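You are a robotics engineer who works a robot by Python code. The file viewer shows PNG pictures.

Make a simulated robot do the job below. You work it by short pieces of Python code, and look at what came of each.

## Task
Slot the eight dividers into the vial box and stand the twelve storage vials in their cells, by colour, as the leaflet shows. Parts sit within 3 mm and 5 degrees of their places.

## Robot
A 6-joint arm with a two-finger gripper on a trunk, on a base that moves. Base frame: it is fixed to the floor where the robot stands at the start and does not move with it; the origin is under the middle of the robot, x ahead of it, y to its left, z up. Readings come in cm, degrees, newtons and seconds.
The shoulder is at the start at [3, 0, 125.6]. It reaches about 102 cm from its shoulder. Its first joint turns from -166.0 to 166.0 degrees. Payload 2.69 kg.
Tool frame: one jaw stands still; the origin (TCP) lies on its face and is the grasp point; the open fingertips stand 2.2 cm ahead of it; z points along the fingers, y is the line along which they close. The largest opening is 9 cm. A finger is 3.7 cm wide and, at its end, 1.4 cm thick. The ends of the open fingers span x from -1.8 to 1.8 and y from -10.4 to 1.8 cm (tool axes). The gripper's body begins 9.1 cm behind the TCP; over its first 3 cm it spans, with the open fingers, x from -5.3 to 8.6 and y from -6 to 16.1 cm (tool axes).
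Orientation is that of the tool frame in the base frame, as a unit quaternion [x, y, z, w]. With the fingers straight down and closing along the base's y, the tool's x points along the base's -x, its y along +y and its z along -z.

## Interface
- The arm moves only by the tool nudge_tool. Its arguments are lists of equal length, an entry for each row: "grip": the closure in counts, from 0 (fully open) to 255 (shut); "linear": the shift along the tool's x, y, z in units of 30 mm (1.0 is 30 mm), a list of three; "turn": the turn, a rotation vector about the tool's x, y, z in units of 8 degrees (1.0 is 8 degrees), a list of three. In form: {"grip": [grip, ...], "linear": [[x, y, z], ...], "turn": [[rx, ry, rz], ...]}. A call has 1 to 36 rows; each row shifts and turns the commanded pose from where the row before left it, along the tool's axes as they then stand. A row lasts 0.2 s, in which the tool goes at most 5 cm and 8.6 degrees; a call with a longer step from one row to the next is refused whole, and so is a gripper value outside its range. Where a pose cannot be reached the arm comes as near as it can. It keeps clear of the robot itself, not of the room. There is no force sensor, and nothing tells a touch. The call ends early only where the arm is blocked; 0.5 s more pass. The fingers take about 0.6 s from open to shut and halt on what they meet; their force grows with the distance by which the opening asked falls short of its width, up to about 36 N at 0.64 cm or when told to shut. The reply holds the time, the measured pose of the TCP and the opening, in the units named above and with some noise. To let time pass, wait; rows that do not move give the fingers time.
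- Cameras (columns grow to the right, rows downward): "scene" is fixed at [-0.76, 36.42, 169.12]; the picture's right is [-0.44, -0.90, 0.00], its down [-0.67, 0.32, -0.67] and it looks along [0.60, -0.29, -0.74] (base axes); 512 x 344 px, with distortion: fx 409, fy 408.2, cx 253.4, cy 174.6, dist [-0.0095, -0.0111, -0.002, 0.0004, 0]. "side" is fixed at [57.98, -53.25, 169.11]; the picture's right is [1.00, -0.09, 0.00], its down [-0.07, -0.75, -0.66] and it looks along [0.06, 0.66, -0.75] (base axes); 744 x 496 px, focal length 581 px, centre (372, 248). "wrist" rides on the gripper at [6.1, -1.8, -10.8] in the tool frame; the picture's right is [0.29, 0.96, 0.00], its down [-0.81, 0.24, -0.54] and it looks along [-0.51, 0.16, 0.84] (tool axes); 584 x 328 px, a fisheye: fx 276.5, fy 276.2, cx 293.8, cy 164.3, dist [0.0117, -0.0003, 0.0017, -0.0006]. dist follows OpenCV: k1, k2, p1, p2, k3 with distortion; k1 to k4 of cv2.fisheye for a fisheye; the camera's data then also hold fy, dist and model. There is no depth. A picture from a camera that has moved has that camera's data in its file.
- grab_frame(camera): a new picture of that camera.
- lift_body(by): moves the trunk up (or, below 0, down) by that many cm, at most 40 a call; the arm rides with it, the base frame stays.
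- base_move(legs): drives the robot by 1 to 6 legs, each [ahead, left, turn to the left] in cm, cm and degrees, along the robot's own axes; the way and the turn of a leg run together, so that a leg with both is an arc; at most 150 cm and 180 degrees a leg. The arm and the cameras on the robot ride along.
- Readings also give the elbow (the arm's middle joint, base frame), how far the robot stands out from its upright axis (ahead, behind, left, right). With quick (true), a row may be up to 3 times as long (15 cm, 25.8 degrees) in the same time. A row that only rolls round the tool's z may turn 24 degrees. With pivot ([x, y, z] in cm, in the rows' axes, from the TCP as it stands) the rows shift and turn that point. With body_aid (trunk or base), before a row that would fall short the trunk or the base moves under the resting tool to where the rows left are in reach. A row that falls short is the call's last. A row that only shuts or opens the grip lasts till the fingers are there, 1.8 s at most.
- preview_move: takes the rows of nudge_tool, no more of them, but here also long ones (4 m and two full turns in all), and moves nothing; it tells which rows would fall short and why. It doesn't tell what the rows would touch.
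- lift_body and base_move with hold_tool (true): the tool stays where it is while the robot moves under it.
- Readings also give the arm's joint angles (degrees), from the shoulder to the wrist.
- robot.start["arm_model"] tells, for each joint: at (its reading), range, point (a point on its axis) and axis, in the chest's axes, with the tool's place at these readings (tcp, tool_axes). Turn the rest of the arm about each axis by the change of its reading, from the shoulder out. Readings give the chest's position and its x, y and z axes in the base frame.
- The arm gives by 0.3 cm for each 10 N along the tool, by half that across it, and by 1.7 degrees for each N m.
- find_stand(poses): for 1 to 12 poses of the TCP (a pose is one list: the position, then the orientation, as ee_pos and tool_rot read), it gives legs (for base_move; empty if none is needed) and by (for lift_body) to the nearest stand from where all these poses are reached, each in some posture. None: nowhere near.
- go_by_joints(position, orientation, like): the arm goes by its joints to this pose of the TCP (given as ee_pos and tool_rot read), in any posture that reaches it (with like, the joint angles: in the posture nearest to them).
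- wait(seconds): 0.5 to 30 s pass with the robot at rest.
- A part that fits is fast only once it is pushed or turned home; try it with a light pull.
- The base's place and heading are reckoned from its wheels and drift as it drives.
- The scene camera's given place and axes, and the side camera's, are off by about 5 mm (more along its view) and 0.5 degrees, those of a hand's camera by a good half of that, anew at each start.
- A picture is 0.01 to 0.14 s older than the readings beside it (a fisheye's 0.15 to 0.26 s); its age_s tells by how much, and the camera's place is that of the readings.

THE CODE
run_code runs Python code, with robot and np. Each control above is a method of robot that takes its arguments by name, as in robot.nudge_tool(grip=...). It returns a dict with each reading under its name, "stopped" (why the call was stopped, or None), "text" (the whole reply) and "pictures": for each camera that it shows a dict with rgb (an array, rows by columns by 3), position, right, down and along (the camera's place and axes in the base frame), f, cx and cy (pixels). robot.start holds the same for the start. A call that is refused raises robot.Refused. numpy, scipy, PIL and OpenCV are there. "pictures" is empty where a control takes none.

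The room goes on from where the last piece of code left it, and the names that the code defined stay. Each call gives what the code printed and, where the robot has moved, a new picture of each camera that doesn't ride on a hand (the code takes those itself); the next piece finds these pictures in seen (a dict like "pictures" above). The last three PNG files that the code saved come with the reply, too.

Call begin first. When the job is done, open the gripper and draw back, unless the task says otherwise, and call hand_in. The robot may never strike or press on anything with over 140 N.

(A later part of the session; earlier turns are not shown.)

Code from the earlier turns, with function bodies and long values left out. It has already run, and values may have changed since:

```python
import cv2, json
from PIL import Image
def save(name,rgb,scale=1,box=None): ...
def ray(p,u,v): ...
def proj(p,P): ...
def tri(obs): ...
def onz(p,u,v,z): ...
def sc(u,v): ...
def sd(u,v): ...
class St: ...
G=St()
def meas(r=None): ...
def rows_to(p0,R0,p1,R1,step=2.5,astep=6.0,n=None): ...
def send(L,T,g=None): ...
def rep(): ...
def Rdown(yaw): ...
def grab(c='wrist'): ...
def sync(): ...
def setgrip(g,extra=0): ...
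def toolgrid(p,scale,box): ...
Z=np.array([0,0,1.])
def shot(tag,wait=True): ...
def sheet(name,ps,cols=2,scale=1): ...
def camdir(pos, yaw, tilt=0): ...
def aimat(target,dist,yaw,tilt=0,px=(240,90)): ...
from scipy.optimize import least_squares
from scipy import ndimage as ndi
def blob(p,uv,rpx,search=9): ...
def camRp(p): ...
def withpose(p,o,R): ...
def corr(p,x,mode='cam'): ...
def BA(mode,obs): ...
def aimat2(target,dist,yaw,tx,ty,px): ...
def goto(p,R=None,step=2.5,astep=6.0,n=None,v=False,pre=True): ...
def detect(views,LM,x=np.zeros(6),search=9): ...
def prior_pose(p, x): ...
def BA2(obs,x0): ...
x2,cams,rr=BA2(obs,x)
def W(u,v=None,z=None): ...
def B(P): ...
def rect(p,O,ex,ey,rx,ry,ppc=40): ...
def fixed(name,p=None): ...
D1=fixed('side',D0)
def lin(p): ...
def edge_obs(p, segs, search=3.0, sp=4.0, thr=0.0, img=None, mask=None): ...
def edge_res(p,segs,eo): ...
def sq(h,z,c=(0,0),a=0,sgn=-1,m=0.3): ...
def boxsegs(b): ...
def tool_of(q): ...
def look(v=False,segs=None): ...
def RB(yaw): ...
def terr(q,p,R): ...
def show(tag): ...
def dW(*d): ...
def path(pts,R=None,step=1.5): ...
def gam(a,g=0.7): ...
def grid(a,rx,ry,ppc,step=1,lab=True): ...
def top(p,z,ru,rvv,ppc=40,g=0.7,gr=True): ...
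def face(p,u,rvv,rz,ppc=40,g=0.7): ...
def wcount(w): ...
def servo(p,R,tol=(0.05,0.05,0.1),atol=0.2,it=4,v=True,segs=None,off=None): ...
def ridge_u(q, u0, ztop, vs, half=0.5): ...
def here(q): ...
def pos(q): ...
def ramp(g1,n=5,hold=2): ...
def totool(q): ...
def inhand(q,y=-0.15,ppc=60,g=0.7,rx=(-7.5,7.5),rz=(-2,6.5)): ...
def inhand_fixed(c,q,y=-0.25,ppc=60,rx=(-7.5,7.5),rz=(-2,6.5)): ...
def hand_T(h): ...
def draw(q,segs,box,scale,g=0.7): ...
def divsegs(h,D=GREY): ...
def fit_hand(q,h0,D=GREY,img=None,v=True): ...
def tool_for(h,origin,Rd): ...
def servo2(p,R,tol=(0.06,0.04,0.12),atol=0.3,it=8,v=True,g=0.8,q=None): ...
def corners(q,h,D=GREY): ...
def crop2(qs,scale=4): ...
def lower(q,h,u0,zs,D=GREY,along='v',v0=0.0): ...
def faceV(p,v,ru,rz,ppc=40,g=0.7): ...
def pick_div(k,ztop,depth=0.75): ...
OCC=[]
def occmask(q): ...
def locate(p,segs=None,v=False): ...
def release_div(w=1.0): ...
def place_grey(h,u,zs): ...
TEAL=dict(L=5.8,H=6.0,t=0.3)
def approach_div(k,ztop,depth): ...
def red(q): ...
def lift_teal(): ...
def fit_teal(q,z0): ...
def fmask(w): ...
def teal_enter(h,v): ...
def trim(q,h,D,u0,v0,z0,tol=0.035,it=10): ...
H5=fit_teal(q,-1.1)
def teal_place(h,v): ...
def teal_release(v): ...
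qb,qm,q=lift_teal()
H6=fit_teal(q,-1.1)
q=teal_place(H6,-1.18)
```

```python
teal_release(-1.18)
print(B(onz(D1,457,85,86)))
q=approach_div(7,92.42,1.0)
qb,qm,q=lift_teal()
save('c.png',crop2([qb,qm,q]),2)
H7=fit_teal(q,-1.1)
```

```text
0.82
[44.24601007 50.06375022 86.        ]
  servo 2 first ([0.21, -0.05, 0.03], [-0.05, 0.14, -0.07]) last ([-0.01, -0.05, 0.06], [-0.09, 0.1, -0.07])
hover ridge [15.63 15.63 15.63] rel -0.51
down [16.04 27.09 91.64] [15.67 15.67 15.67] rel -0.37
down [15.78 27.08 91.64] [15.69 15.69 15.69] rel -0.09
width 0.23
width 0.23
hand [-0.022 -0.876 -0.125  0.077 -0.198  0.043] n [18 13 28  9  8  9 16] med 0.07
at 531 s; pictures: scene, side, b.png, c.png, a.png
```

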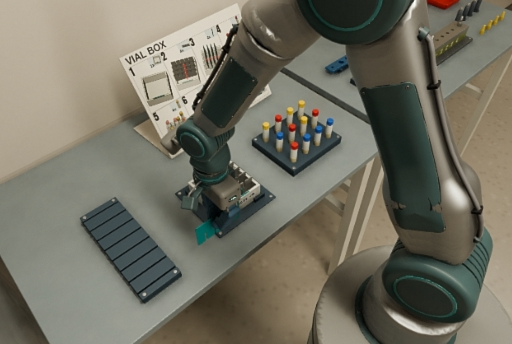

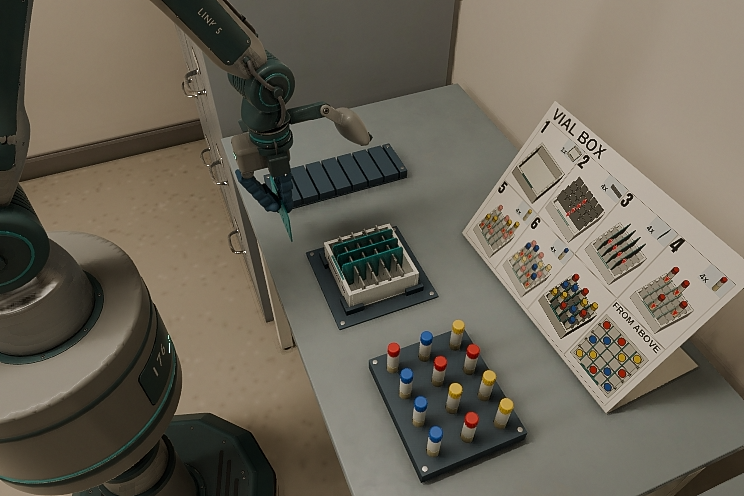

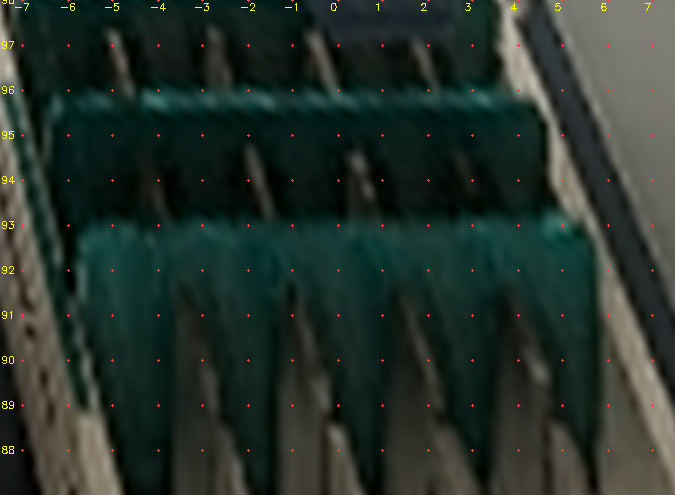

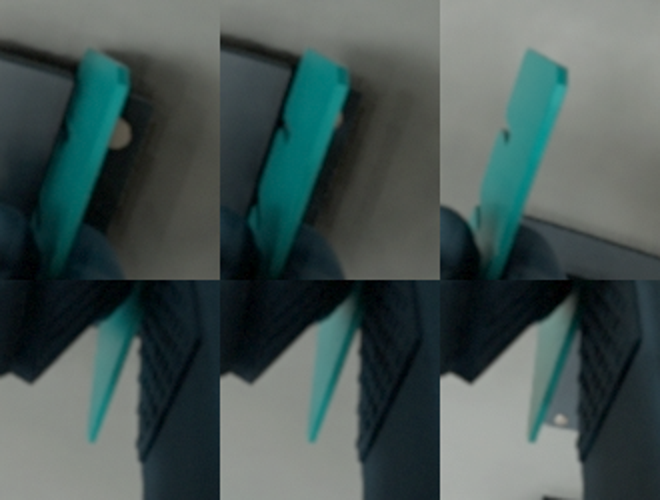

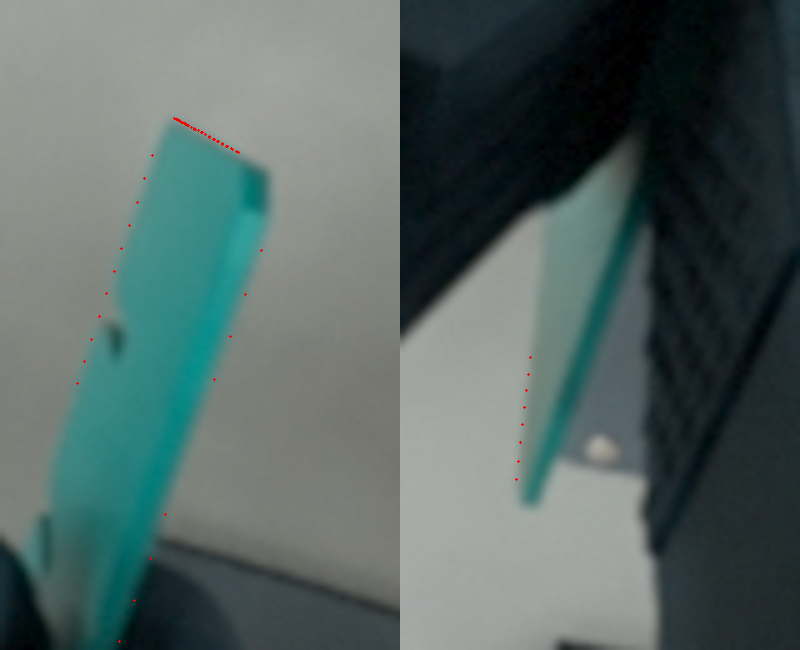

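```python
q=teal_place(H7,-3.58)
```

```text
servo 2 first ([-0.3, 0.16, -0.17], [0.38, -0.25, -0.15]) last ([0.02, -0.01, -0.06], [-0.07, 0.24, -0.16])
[[-5.8  -3.58 92.47]
 [ 5.8  -3.61 92.42]] 0.23
  -> 91.35 [[-5.74, -3.5, 91.39], [5.86, -3.53, 91.35]] 0.23
trim 1 [[-5.77, -3.62, 91.36], [5.83, -3.65, 91.32]]
  -> 90.75 [[-5.76, -3.65, 90.79], [5.84, -3.65, 90.75]] 0.23
  -> 89.39561719237042 [[-5.81, -3.63, 89.49], [5.79, -3.66, 89.46]] 0.23
[-0.01 -3.57 94.6 ]
at 546 s; pictures: scene, side, a.png, b.png
```

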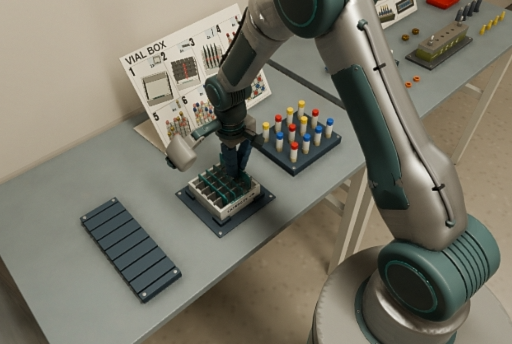

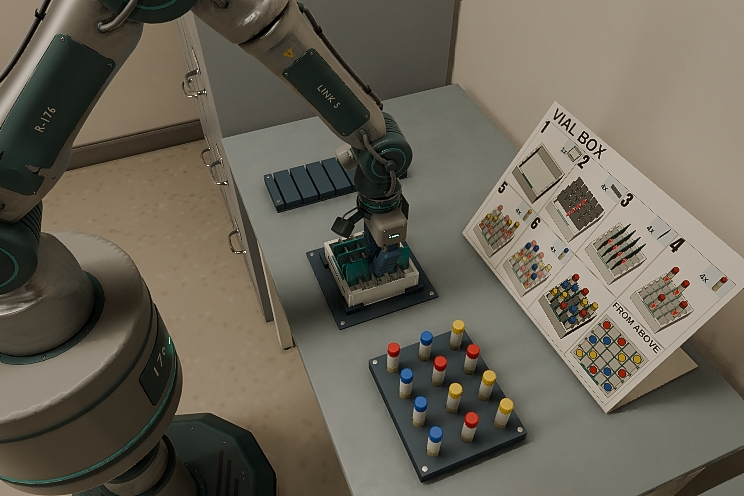

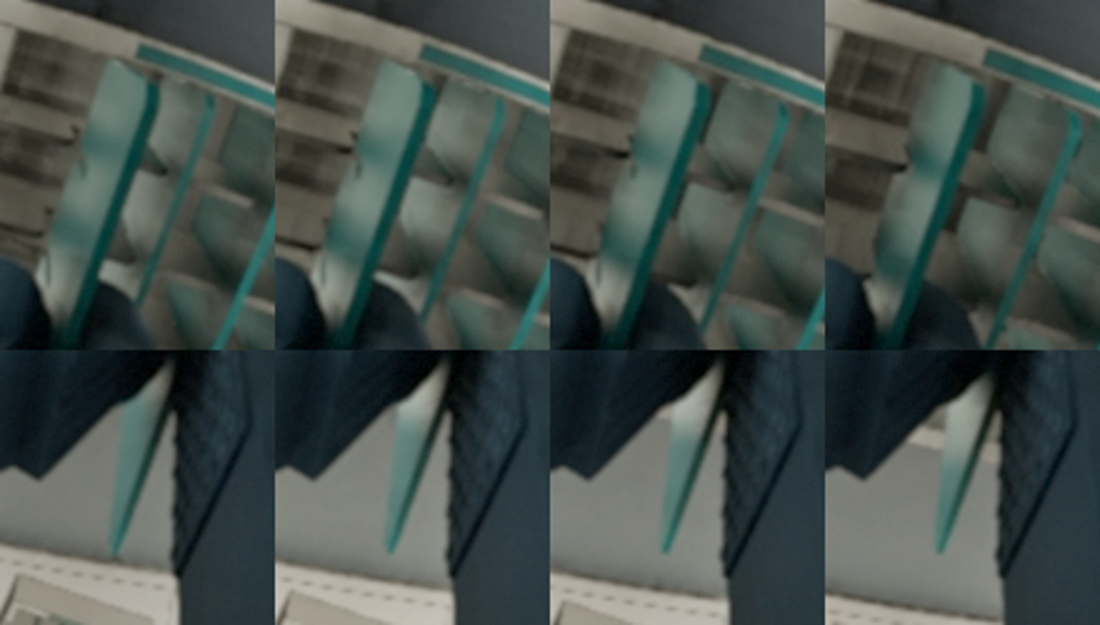

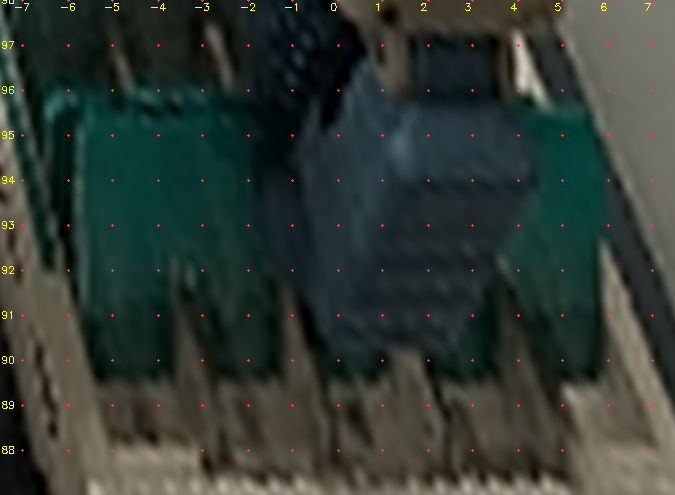

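```python
teal_release(-3.58)
setgrip(0)
goto(W(1,4.5,101)); qA=look(v=True)
goto(W(3,5,101),RB(-90)); qB=look(v=True)
sheet('a.png',[top(qA,92.95,(-7.5,7.5),(-7.5,7.5),42),top(qB,92.95,(-7.5,7.5),(-7.5,7.5),42)]+[faceV(qB,v+0.15,(-7.5,7.5),(87,94.5),42)[:315] .repeat(2,0) for v in (3.6,-3.6)])
vv=[]
goto(W(0,-10,103),RB(0))
for (u,v,z,yw) in [(-3,-19,101,0),(-3,-28,101,0),(3,-19,101,0),(3,-28,101,0),(0,-25,103,90),(0,-32,103,90)]:
    goto(W(u,v,z),RB(yw)); vv.append(look(v=True))
sheet('c.png',vv)
```

```text
0.8
loc: edges 182 pts 2 med 0.22932917602614836 d [-0.038 -0.005  0.011] [-0.06  0.01 -0.05]
loc: edges 223 pts 4 med 0.21133208161106384 d [-0.026 -0.049 -0.108] [-0.09 -0.02 -0.03]
loc: edges 132 pts 3 med 0.16443695108268988 d [-0.003 -0.03   0.042] [-0.02 -0.03  0.01]
loc: edges 126 pts 4 med 0.2128327525803479 d [-0.044  0.094  0.024] [0.07 0.01 0.06]
loc: edges 173 pts 3 med 0.08975285968752793 d [-0.118  0.021  0.021] [0.   0.02 0.04]
loc: edges 130 pts 3 med 0.1664556664218651 d [-0.055  0.012 -0.053] [-0.    0.    0.04]
loc: edges 78 pts 1 med 0.2051272369033366 d [-0.026  0.061  0.008] [0.04 0.01 0.02]
loc: edges 75 pts 3 med 0.32820490951493136 d [-0.045 -0.002  0.026] [0.01 0.03 0.03]
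at 574 s; pictures: scene, side, b.png, a.png, c.png
```

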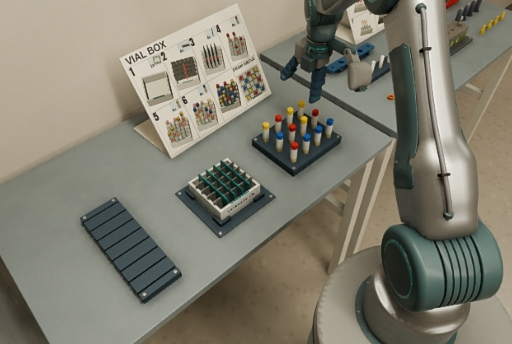

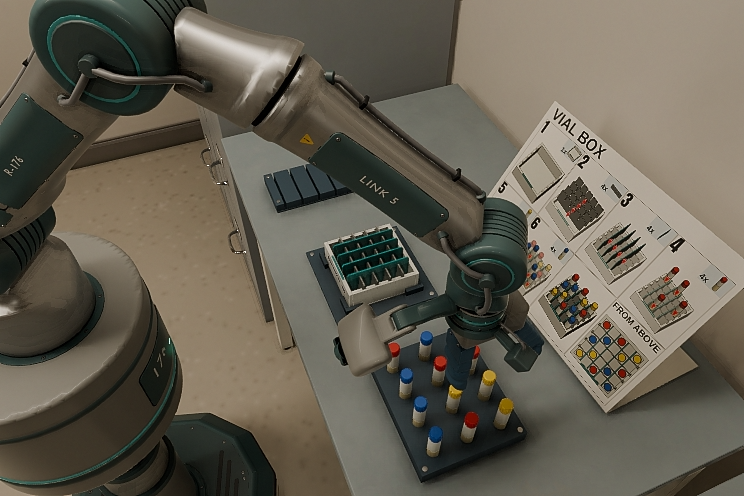

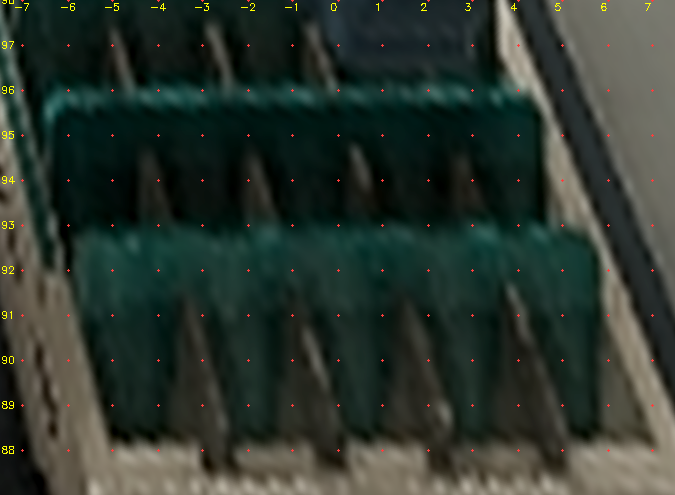

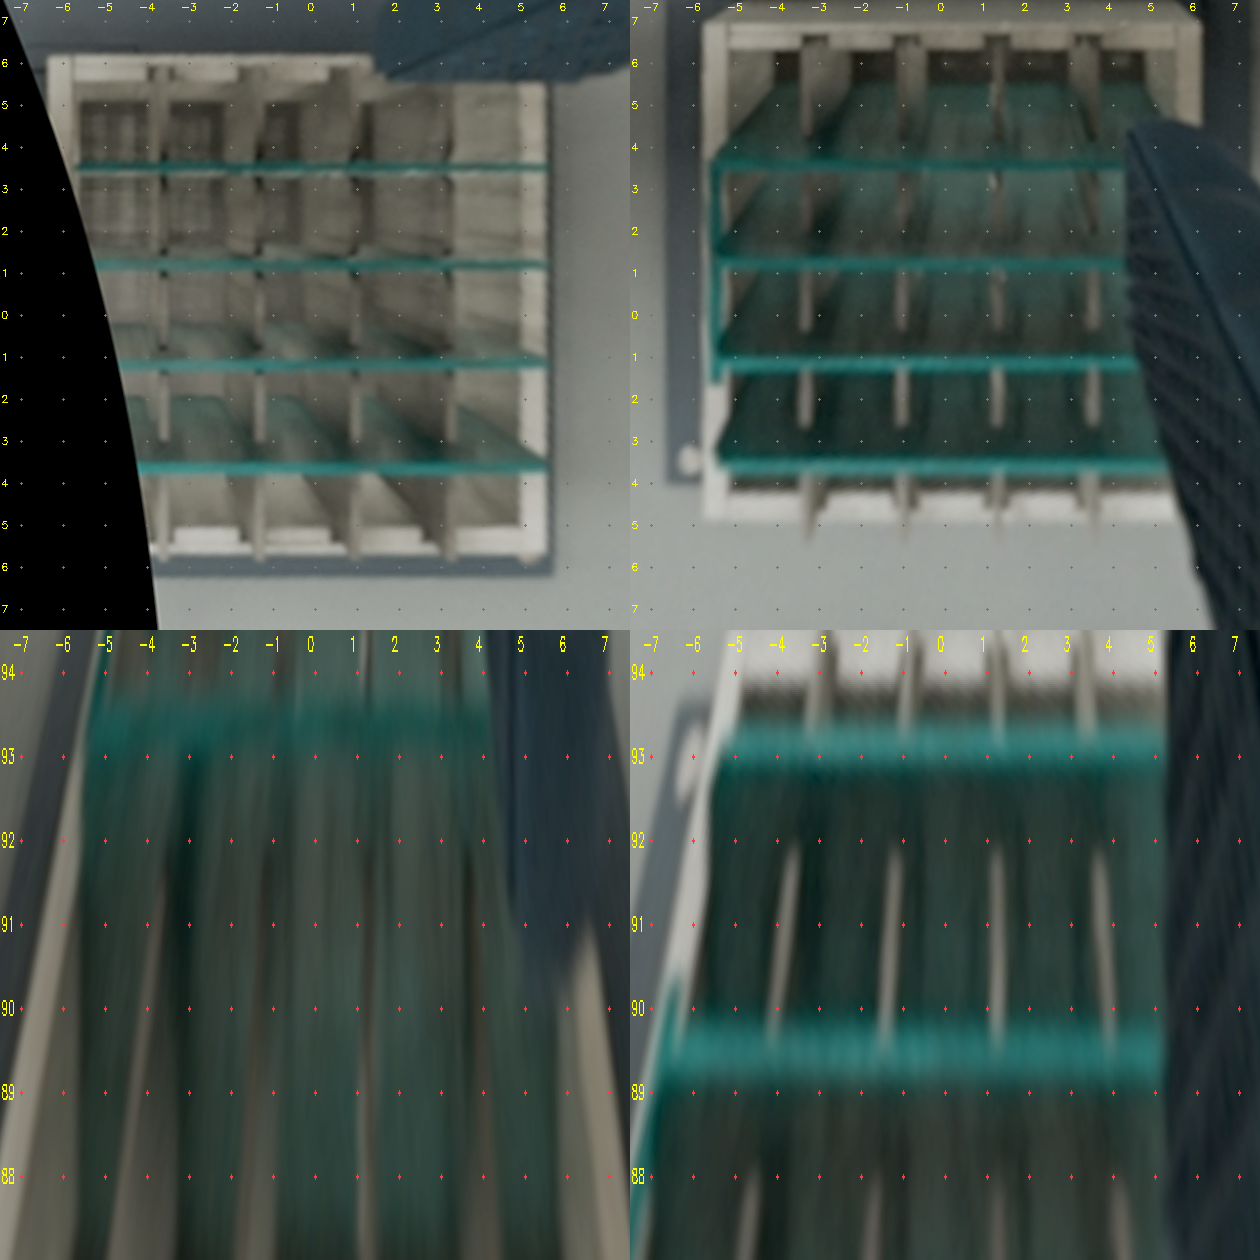

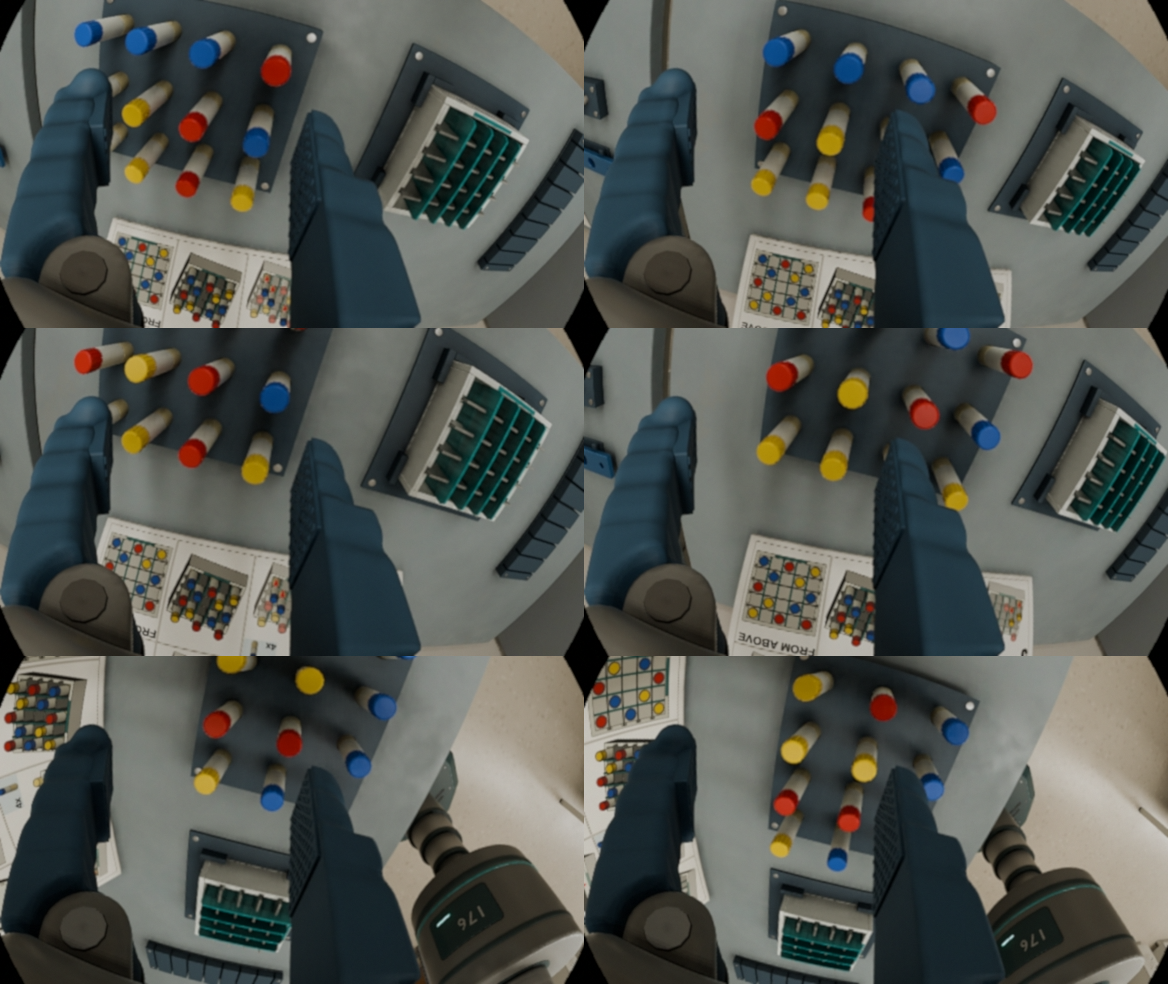

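```python
def cmask(q,c):
    hsv=cv2.cvtColor(q['rgb'],cv2.COLOR_RGB2HSV).astype(int); H,S,Vv=hsv[...,0],hsv[...,1],hsv[...,2]
    if c=='R': return ((H<9)|(H>172))&(S>140)&(Vv>45)
    if c=='Y': return (H>16)&(H<32)&(S>140)&(Vv>60)
    if c=='B': return (H>100)&(H<118)&(S>150)&(Vv>65)
def capblob(q,c,X,maxd=12):
    uv=proj(q,X)[0]; m=cmask(q,c)&(fmask(q['w'])==0) if 'w' in q else cmask(q,c)
    m=ndi.binary_fill_holes(ndi.binary_opening(m,iterations=1))
    lab,n=ndi.label(m); best=None
    for i in range(1,n+1):
        yy,xx=np.nonzero(lab==i)
        if len(yy)<25: continue
        cen=np.array([xx.mean(),yy.mean()]); d=np.linalg.norm(cen-uv)
        if d<maxd and (best is None or d<best[0]):
            touch=xx.min()<2 or yy.min()<2 or ('w' in q and ndi.binary_dilation(lab==i,iterations=2)[fmask(q['w'])>0].any())
            best=(d,cen,len(yy),touch)
    return best
cols=['RBBB','BRYR','YRYY']
VI={}
allv=vv+[cams[i] for i in (16,17,18,19)]
for i,row in enumerate(cols):
    for j,c in enumerate(row):
        X=W(-4.6+5.5*i,-20.7-4.8*j,94.3); ob=[]
        for q in allv:
            b_=capblob(q,c,X)
            if b_ and not b_[3]: ob.append((q,*b_[1]))
        Xn,e=tri(ob); VI[(i,j)]=dict(c=c,p=B(Xn)); print(i,j,c,len(ob),B(Xn).round(2),np.round(e,2))
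sheet('a.png',[faceV(D1,VI[(0,3)]['p'][1],(-8,-1),(87,96),70,0.9),faceV(vv[0],VI[(0,3)]['p'][1],(-8,-1),(87,96),70),face(vv[0],VI[(2,0)]['p'][0],(-24,-17),(87,96),70),top(vv[4],94.8,(-2.5,4.5),(-34.5,-25.5),70)[:630]])
```

```text
0 0 R 7 [ -4.47 -20.77  94.06] [0.09 0.04 0.04 0.05 0.06 0.05 0.05]
0 1 B 7 [ -4.52 -25.52  94.3 ] [0.1  0.03 0.06 0.03 0.06 0.07 0.03]
0 2 B 7 [ -4.52 -30.29  94.25] [0.11 0.05 0.09 0.04 0.06 0.08 0.03]
0 3 B 6 [ -4.49 -35.21  93.88] [0.07 0.09 0.27 0.08 0.16 0.39]
1 0 B 9 [  0.95 -20.75  94.22] [0.12 0.08 0.04 0.04 0.02 0.05 0.09 0.09 0.04]
1 1 R 9 [  0.99 -25.51  94.12] [0.12 0.05 0.04 0.04 0.02 0.04 0.08 0.05 0.03]
1 2 Y 10 [  0.98 -30.29  94.12] [0.13 0.01 0.02 0.05 0.07 0.03 0.02 0.06 0.1  0.01]
1 3 R 8 [  1.01 -35.06  94.04] [0.03 0.05 0.02 0.05 0.03 0.01 0.08 0.01]
2 0 Y 8 [  6.47 -20.77  93.95] [0.1  0.06 0.04 0.03 0.04 0.09 0.03 0.05]
2 1 R 8 [  6.44 -25.51  94.03] [0.11 0.04 0.02 0.05 0.05 0.06 0.06 0.03]
2 2 Y 9 [  6.44 -30.29  93.96] [0.11 0.01 0.03 0.03 0.09 0.04 0.06 0.07 0.03]
2 3 Y 6 [  6.49 -35.07  93.9 ] [0.01 0.01 0.04 0.05 0.   0.01]
at 574 s; pictures: a.png
```

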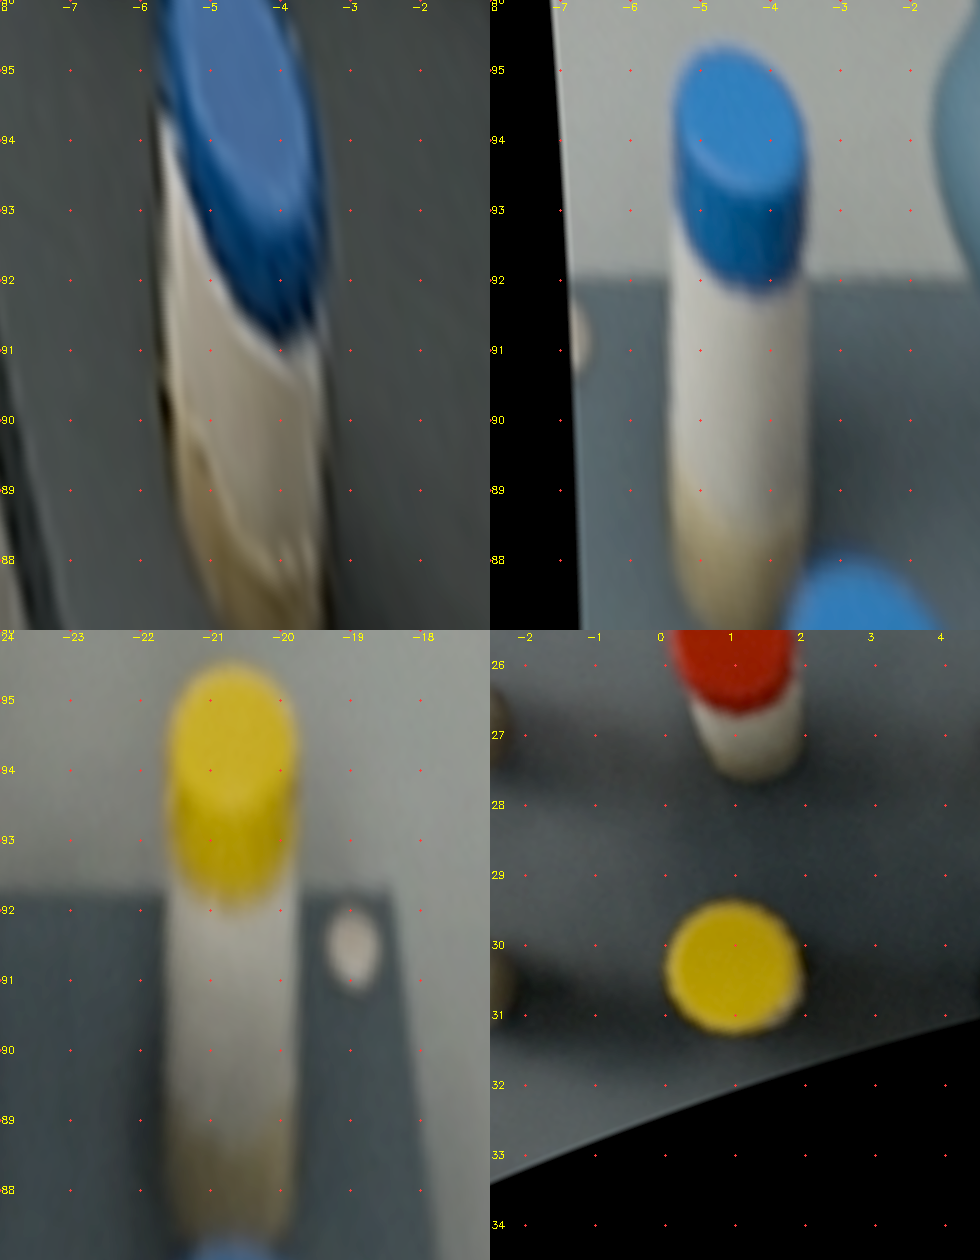

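```python
import itertools
CU=[4.82,2.4,0,-2.4,-4.82]   # row 0 = far ; col 0 = left
def cell(r,c): return np.array([CU[r],CU[c]])
PLAN={'R':[(0,0),(0,2),(2,4),(4,2)],'Y':[(0,4),(1,3),(3,1),(4,0)],'B':[(1,1),(2,0),(3,3),(4,4)]}
def rdist(p,x0,x1,y0,y1):
    dx=max(x0-p[0],p[0]-x1);dy=max(y0-p[1],p[1]-y1)
    return np.hypot(max(dx,0),max(dy,0))+min(max(dx,dy),0)
def clear(tc,placed,yaw,xo,jaw=1.9,hw=1.9,fl=5.2):
    a=np.radians(yaw); ex=np.array([-np.cos(a),-np.sin(a)]); ey=np.array([-np.sin(a),np.cos(a)]); m=9
    for pc in placed:
        d=cell(*pc)-cell(*tc); p=(d@ex+xo,d@ey-0.95)
        m=min(m,rdist(p,-hw,hw,0,jaw)-0.95,rdist(p,-hw,hw,-fl,-1.9)-0.95)
    return m
def best(tc,placed,xos=(0,),**k):
    return max(((round(min(clear(tc,placed,y,x,**k),0.8),2),-abs(x),-abs(y),y,x) for y in range(-150,151,5) for x in xos))
placed=[]
for c in 'RYB':
    res=[]
    for perm in itertools.permutations(PLAN[c]):
        pl=list(placed); o=[]
        for tc in perm:
            b_=best(tc,pl,(0,) if c!='B' else (-0.6,-0.3,0,0.3,0.6)); o.append((tc,b_[0],b_[3],b_[4])); pl.append(tc)
        res.append((sorted(x[1] for x in o),o))
    res.sort(key=lambda r:r[0],reverse=True)
    for r_ in res[:3]: print(c,r_)
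    placed+=PLAN[c]
```

```text
R ([0.8, 0.8, 0.8, 0.8], [((0, 0), 0.8, 0, 0), ((0, 2), 0.8, 0, 0), ((2, 4), 0.8, 0, 0), ((4, 2), 0.8, 0, 0)])
R ([0.8, 0.8, 0.8, 0.8], [((0, 0), 0.8, 0, 0), ((0, 2), 0.8, 0, 0), ((4, 2), 0.8, 0, 0), ((2, 4), 0.8, 0, 0)])
R ([0.8, 0.8, 0.8, 0.8], [((0, 0), 0.8, 0, 0), ((2, 4), 0.8, 0, 0), ((0, 2), 0.8, 0, 0), ((4, 2), 0.8, 0, 0)])
Y ([np.float64(0.56), np.float64(0.69), 0.8, 0.8], [((1, 3), 0.8, 45, 0), ((0, 4), np.float64(0.56), -45, 0), ((3, 1), 0.8, 45, 0), ((4, 0), np.float64(0.69), -50, 0)])
Y ([np.float64(0.56), np.float64(0.69), 0.8, 0.8], [((1, 3), 0.8, 45, 0), ((3, 1), 0.8, 45, 0), ((0, 4), np.float64(0.56), -45, 0), ((4, 0), np.float64(0.69), -50, 0)])
Y ([np.float64(0.56), np.float64(0.69), 0.8, 0.8], [((1, 3), 0.8, 45, 0), ((3, 1), 0.8, 45, 0), ((4, 0), np.float64(0.69), -50, 0), ((0, 4), np.float64(0.56), -45, 0)])
B ([np.float64(-0.38), np.float64(0.64), np.float64(0.8), 0.8], [((2, 0), np.float64(0.8), 35, 0.3), ((1, 1), np.float64(-0.38), -45, 0), ((3, 3), np.float64(0.64), -45, 0), ((4, 4), 0.8, 45, -0.3)])
B ([np.float64(-0.38), np.float64(0.64), np.float64(0.8), 0.8], [((2, 0), np.float64(0.8), 35, 0.3), ((3, 3), np.float64(0.64), -45, 0), ((1, 1), np.float64(-0.38), -45, 0), ((4, 4), 0.8, 45, -0.3)])
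B ([np.float64(-0.38), np.float64(0.64), np.float64(0.8), 0.8], [((2, 0), np.float64(0.8), 35, 0.3), ((3, 3), np.float64(0.64), -45, 0), ((4, 4), 0.8, 45, -0.3), ((1, 1), np.float64(-0.38), -45, 0)])
at 574 s; pictures: none, as the robot has not moved
```

```python
for (i,j),d in VI.items(): d['p']=np.array([[-4.5,0.98,6.46][i],[-20.76,-25.52,-30.29,-35.07][j],94.5])
VR=0.95
def colimg(q,c):
    a=(q['rgb'].astype(np.float32)+6); s_=a.sum(2)
    if c=='R': return np.clip((a[...,0]-a[...,1])/s_,0,1)+0.02
    if c=='Y': return np.clip(((a[...,0]+a[...,1])/2-a[...,2])/s_,0,1)+0.02
    return np.clip((a[...,2]-a[...,0])/s_,0,1)+0.02
def circ(c,r,ax=np.array([0,0,1.]),n=48):
    e1=np.cross(ax,[0,1,0.]);e1/=np.linalg.norm(e1);e2=np.cross(ax,e1);a=np.linspace(0,2*np.pi,n,endpoint=False)
    return c+r*(np.cos(a)[:,None]*e1+np.sin(a)[:,None]*e2)
def drawpts(q,P,box,scale,g=0.7):
    a=np.array(Image.fromarray(gam(q['rgb'],g)).crop(box).resize(((box[2]-box[0])*scale,(box[3]-box[1])*scale),Image.BICUBIC))
    for u,v in proj(q,P): cv2.circle(a,(int(round((u-box[0]+.5)*scale-.5)),int(round((v-box[1]+.5)*scale-.5))),1,(0,255,0),-1)
    return a
RP=RB(49)
def over(key,gap,z): 
    p=W(VI[key]['p']); p[2]=z; return p+RP.apply([0,VR+gap,0])
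setgrip(wcount(3.2))
goto(over((0,0),0.4,102),RP); goto(over((0,0),0.4,97.4))
q=servo2(G.p,RP,tol=(0.08,0.08,0.12),atol=0.3,it=4); locate(q,v=True)
X=W(VI[(0,0)]['p'])
save('a.png',drawpts(q,np.vstack([circ(X,VR),circ(X-Z*1.25,VR),circ(X-Z*6,VR)]),(200,50,380,230),6))
```

```text
servo 3 first ([0.3, -0.16, -0.02], [0.03, -0.01, 0.43]) last ([0.01, 0.02, -0.03], [0.08, 0.06, -0.09])
loc: edges 20 pts 1 med 0.11684708097318279 d [-0.032 -0.009  0.012] [0.   0.02 0.04]
at 581 s; pictures: scene, side, a.png
```

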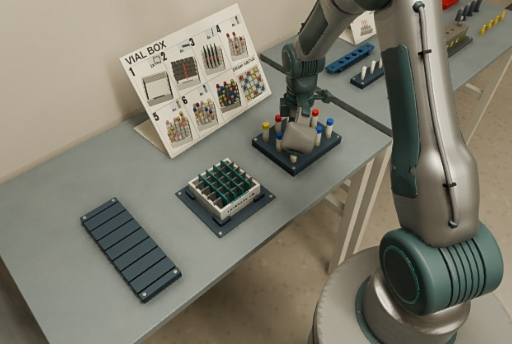

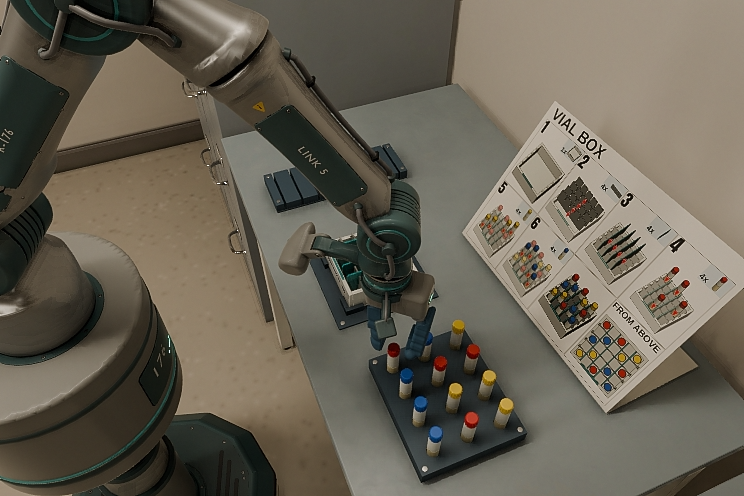

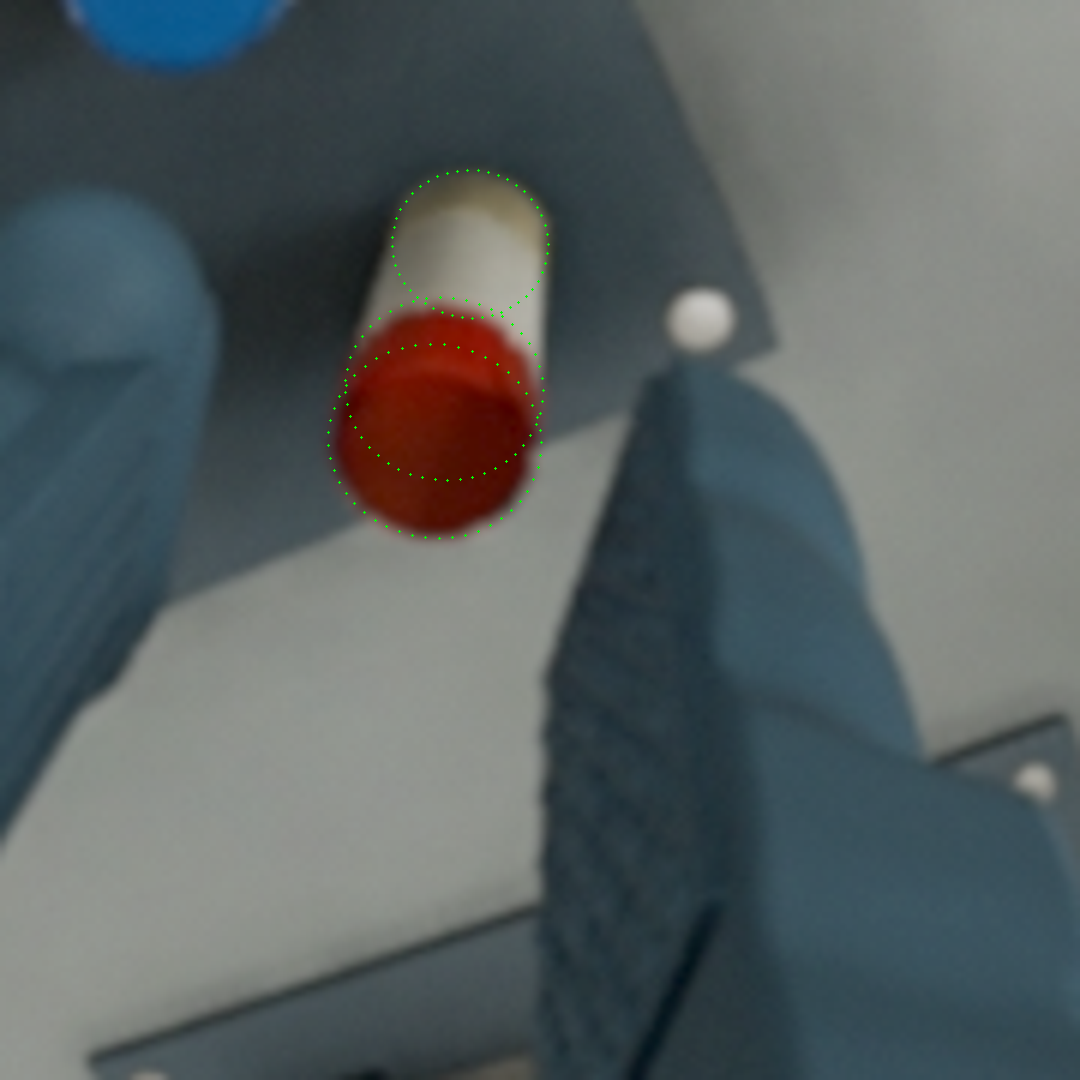

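```python
def cap_pts(q,c,uv0,rmax=34):
    g=ndi.gaussian_filter(colimg(q,c),0.6); out=[]
    inside=np.median(g[int(uv0[1])-4:int(uv0[1])+5,int(uv0[0])-4:int(uv0[0])+5])
    rs=np.arange(4,rmax,0.2)
    for a in np.linspace(0,2*np.pi,48,endpoint=False):
        d=np.array([np.cos(a),np.sin(a)]); P=uv0+rs[:,None]*d
        pr=ndi.map_coordinates(g,[P[:,1],P[:,0]],order=1,mode='nearest')
        k=np.nonzero(pr<0.55*inside)[0]
        if len(k) and k[0]>0:
            k=k[0]; f=(pr[k-1]-0.55*inside)/(pr[k-1]-pr[k]); out.append(uv0+(rs[k-1]+0.2*f)*d)
    return np.array(out)
def hull_res(t,P3,pts):
    h=cv2.convexHull(proj(t,P3).astype(np.float32))
    return np.array([cv2.pointPolygonTest(h,(float(a),float(b)),True) for a,b in pts])
def fit_cap(q,c,c0,ax=np.array([0,0,1.]),zs=0.05,r0=0.9,hc=1.2):
    # c0: top centre in the tool frame
    t=totool(q); x=np.r_[c0,r0]
    for it in range(2):
        uv0=proj(t,x[:3]+ax*0.5)[0]; pts=cap_pts(q,c,uv0)
        def f(x):
            r=hull_res(t,np.vstack([circ(x[:3],x[3]-0.06,ax,64),circ(x[:3]+ax*0.1,x[3],ax,64),circ(x[:3]+ax*hc,x[3],ax,64)]),pts)/0.5
            return np.r_[np.sign(r)*np.sqrt(np.log1p(r**2)),(x[2]-c0[2])/zs,(x[3]-r0)/0.05]
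        s_=least_squares(f,x,diff_step=None,x_scale=0.1,jac=lambda x:np.array([(f(x+e*0.01)-f(x-e*0.01))/0.02 for e in np.eye(4)]).T); x=s_.x
    return x,float(np.median(np.abs(s_.fun[:-2])))
def cap_in_tool(q,key):
    c0=q['tR'].inv().apply(W(VI[key]['p'])-q['tp']); x,e=fit_cap(q,VI[key]['c'],c0); return x,e,c0
key=(0,0)
print(cap_in_tool(q,key))
goto(G.p+dW(0,0,94.65-G.p[2]),step=0.7)
for i in range(3):
    q=look(); x,e,c0=cap_in_tool(q,key); print(pos(q),x.round(2),round(e,2),c0.round(2))
    if x[1]>-0.98 and abs(x[0])<0.12: break
    goto(G.p+G.R.apply([x[0] if abs(x[0])>0.06 else 0,(x[1]+0.92),0]))
t=totool(q)
save('a.png',drawpts(t,np.vstack([circ(x[:3],x[3]),circ(x[:3]+[0,0,1.2],x[3])]),(200,50,380,230),6))
```

```text
(array([-0.03101881, -1.38005231,  2.86982328,  0.86424698]), 0.3264746273960095, array([ 0.01685761, -1.36053335,  2.86630608]))
[ -5.5  -19.73  94.61] [ 0.04 -1.42  0.1   0.87] 0.44 [ 0.12 -1.43  0.11]
[ -5.1  -20.04  94.58] [ 0.07 -0.86  0.08  0.89] 0.44 [ 0.14 -0.92  0.08]
at 583 s; pictures: scene, side, a.png
```

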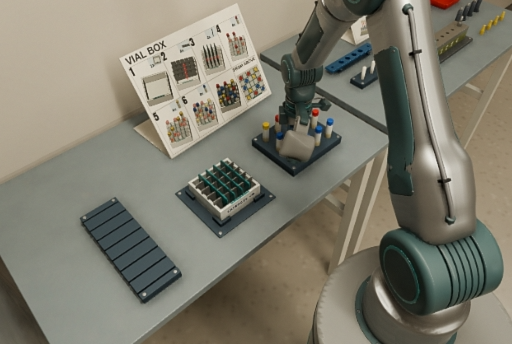

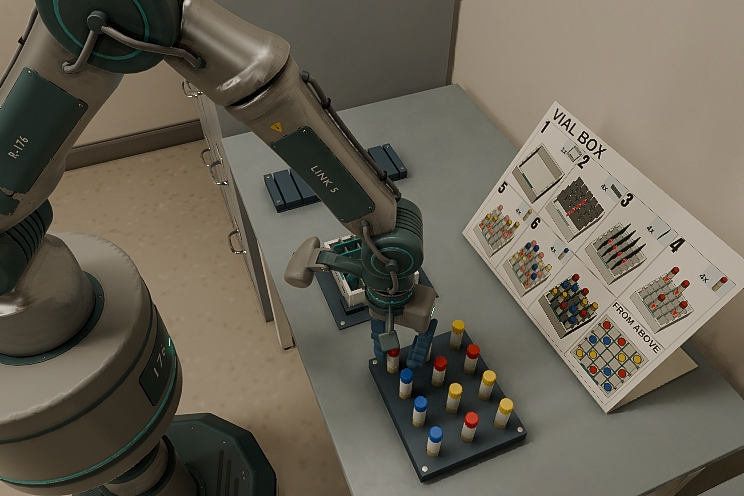

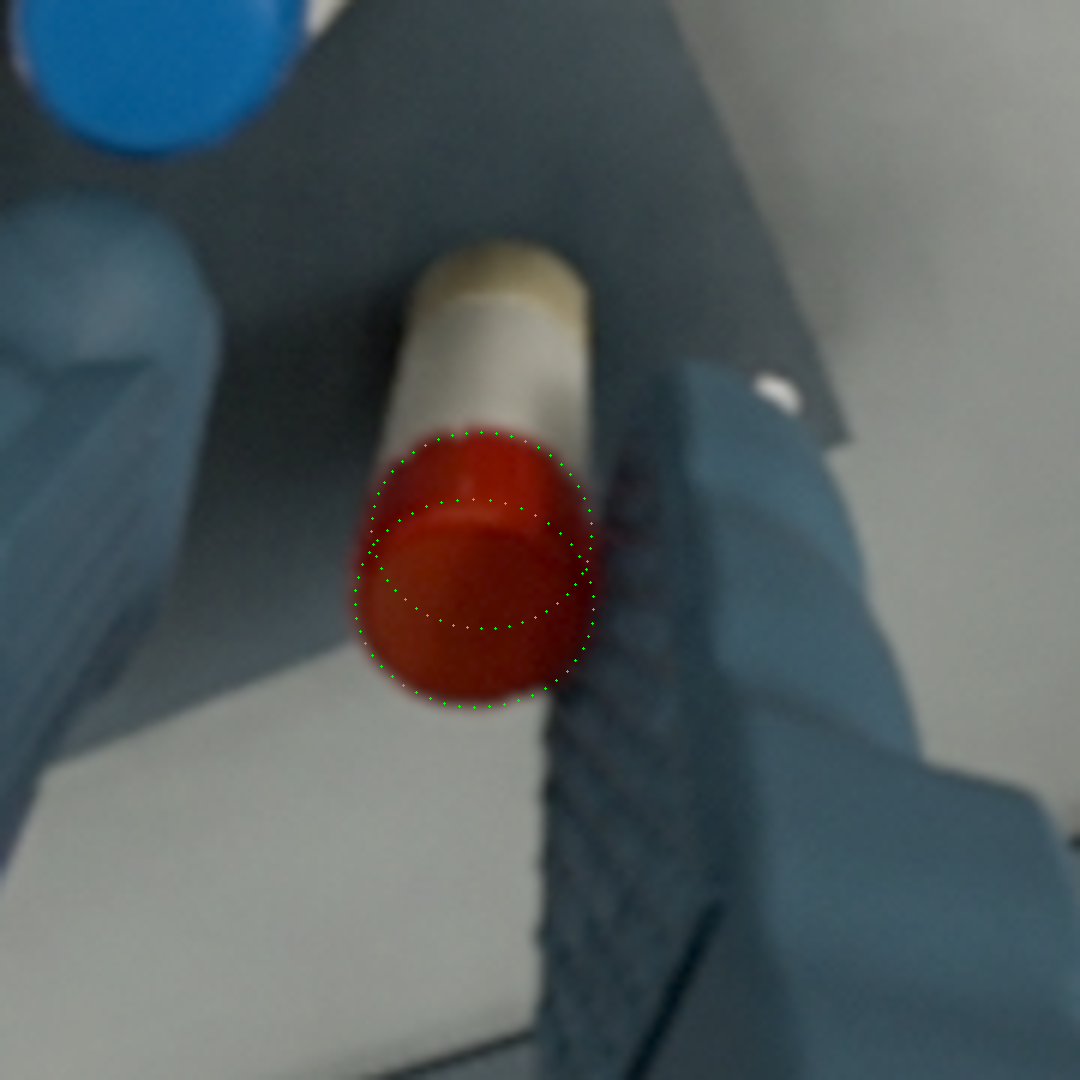

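```python
qa=q
print(ramp(wcount(1.2),5,3))
qb=look(); print(fit_cap(qb,'R',x[:3]))
goto(G.p+dW(0,0,2.5),step=0.5); qm=look()
goto(G.p+dW(0,0,7),step=1.5); q=look(); print(G.last['width'],pos(q)); print(fit_cap(q,'R',x[:3]))
def cropv(qs): return np.hstack([gam(x['rgb'])[70:190,235:325] for x in qs])
save('a.png',cropv([qa,qb,qm,q]),4)
def sideon(c,q,ppc=70,rx=(-3,3),rz=(-1,10),g=0.85):
    # vertical plane through the nominal vial axis, square to the camera
    O=q['tp']+q['tR'].apply([0,-0.9,0]); d=O-c['position']; d[2]=0; d/=np.linalg.norm(d); ex=np.cross(d,Z)
    return grid(gam(rect(c,O,ex,-Z,rx,rz,ppc),g),rx,rz,ppc)
save('b.png',np.hstack([sideon(fixed('side'),q),sideon(fixed('scene'),q)]))
```

```text
1.67
(array([ 0.13030695, -0.77728958,  0.07669112,  0.86854741]), 0.6629513304553344)
1.67 [ -5.25 -20.07 103.99]
(array([ 0.12449801, -0.75819914,  0.07996199,  0.86660065]), 0.631164450345467)
at 590 s; pictures: scene, side, a.png, b.png
```

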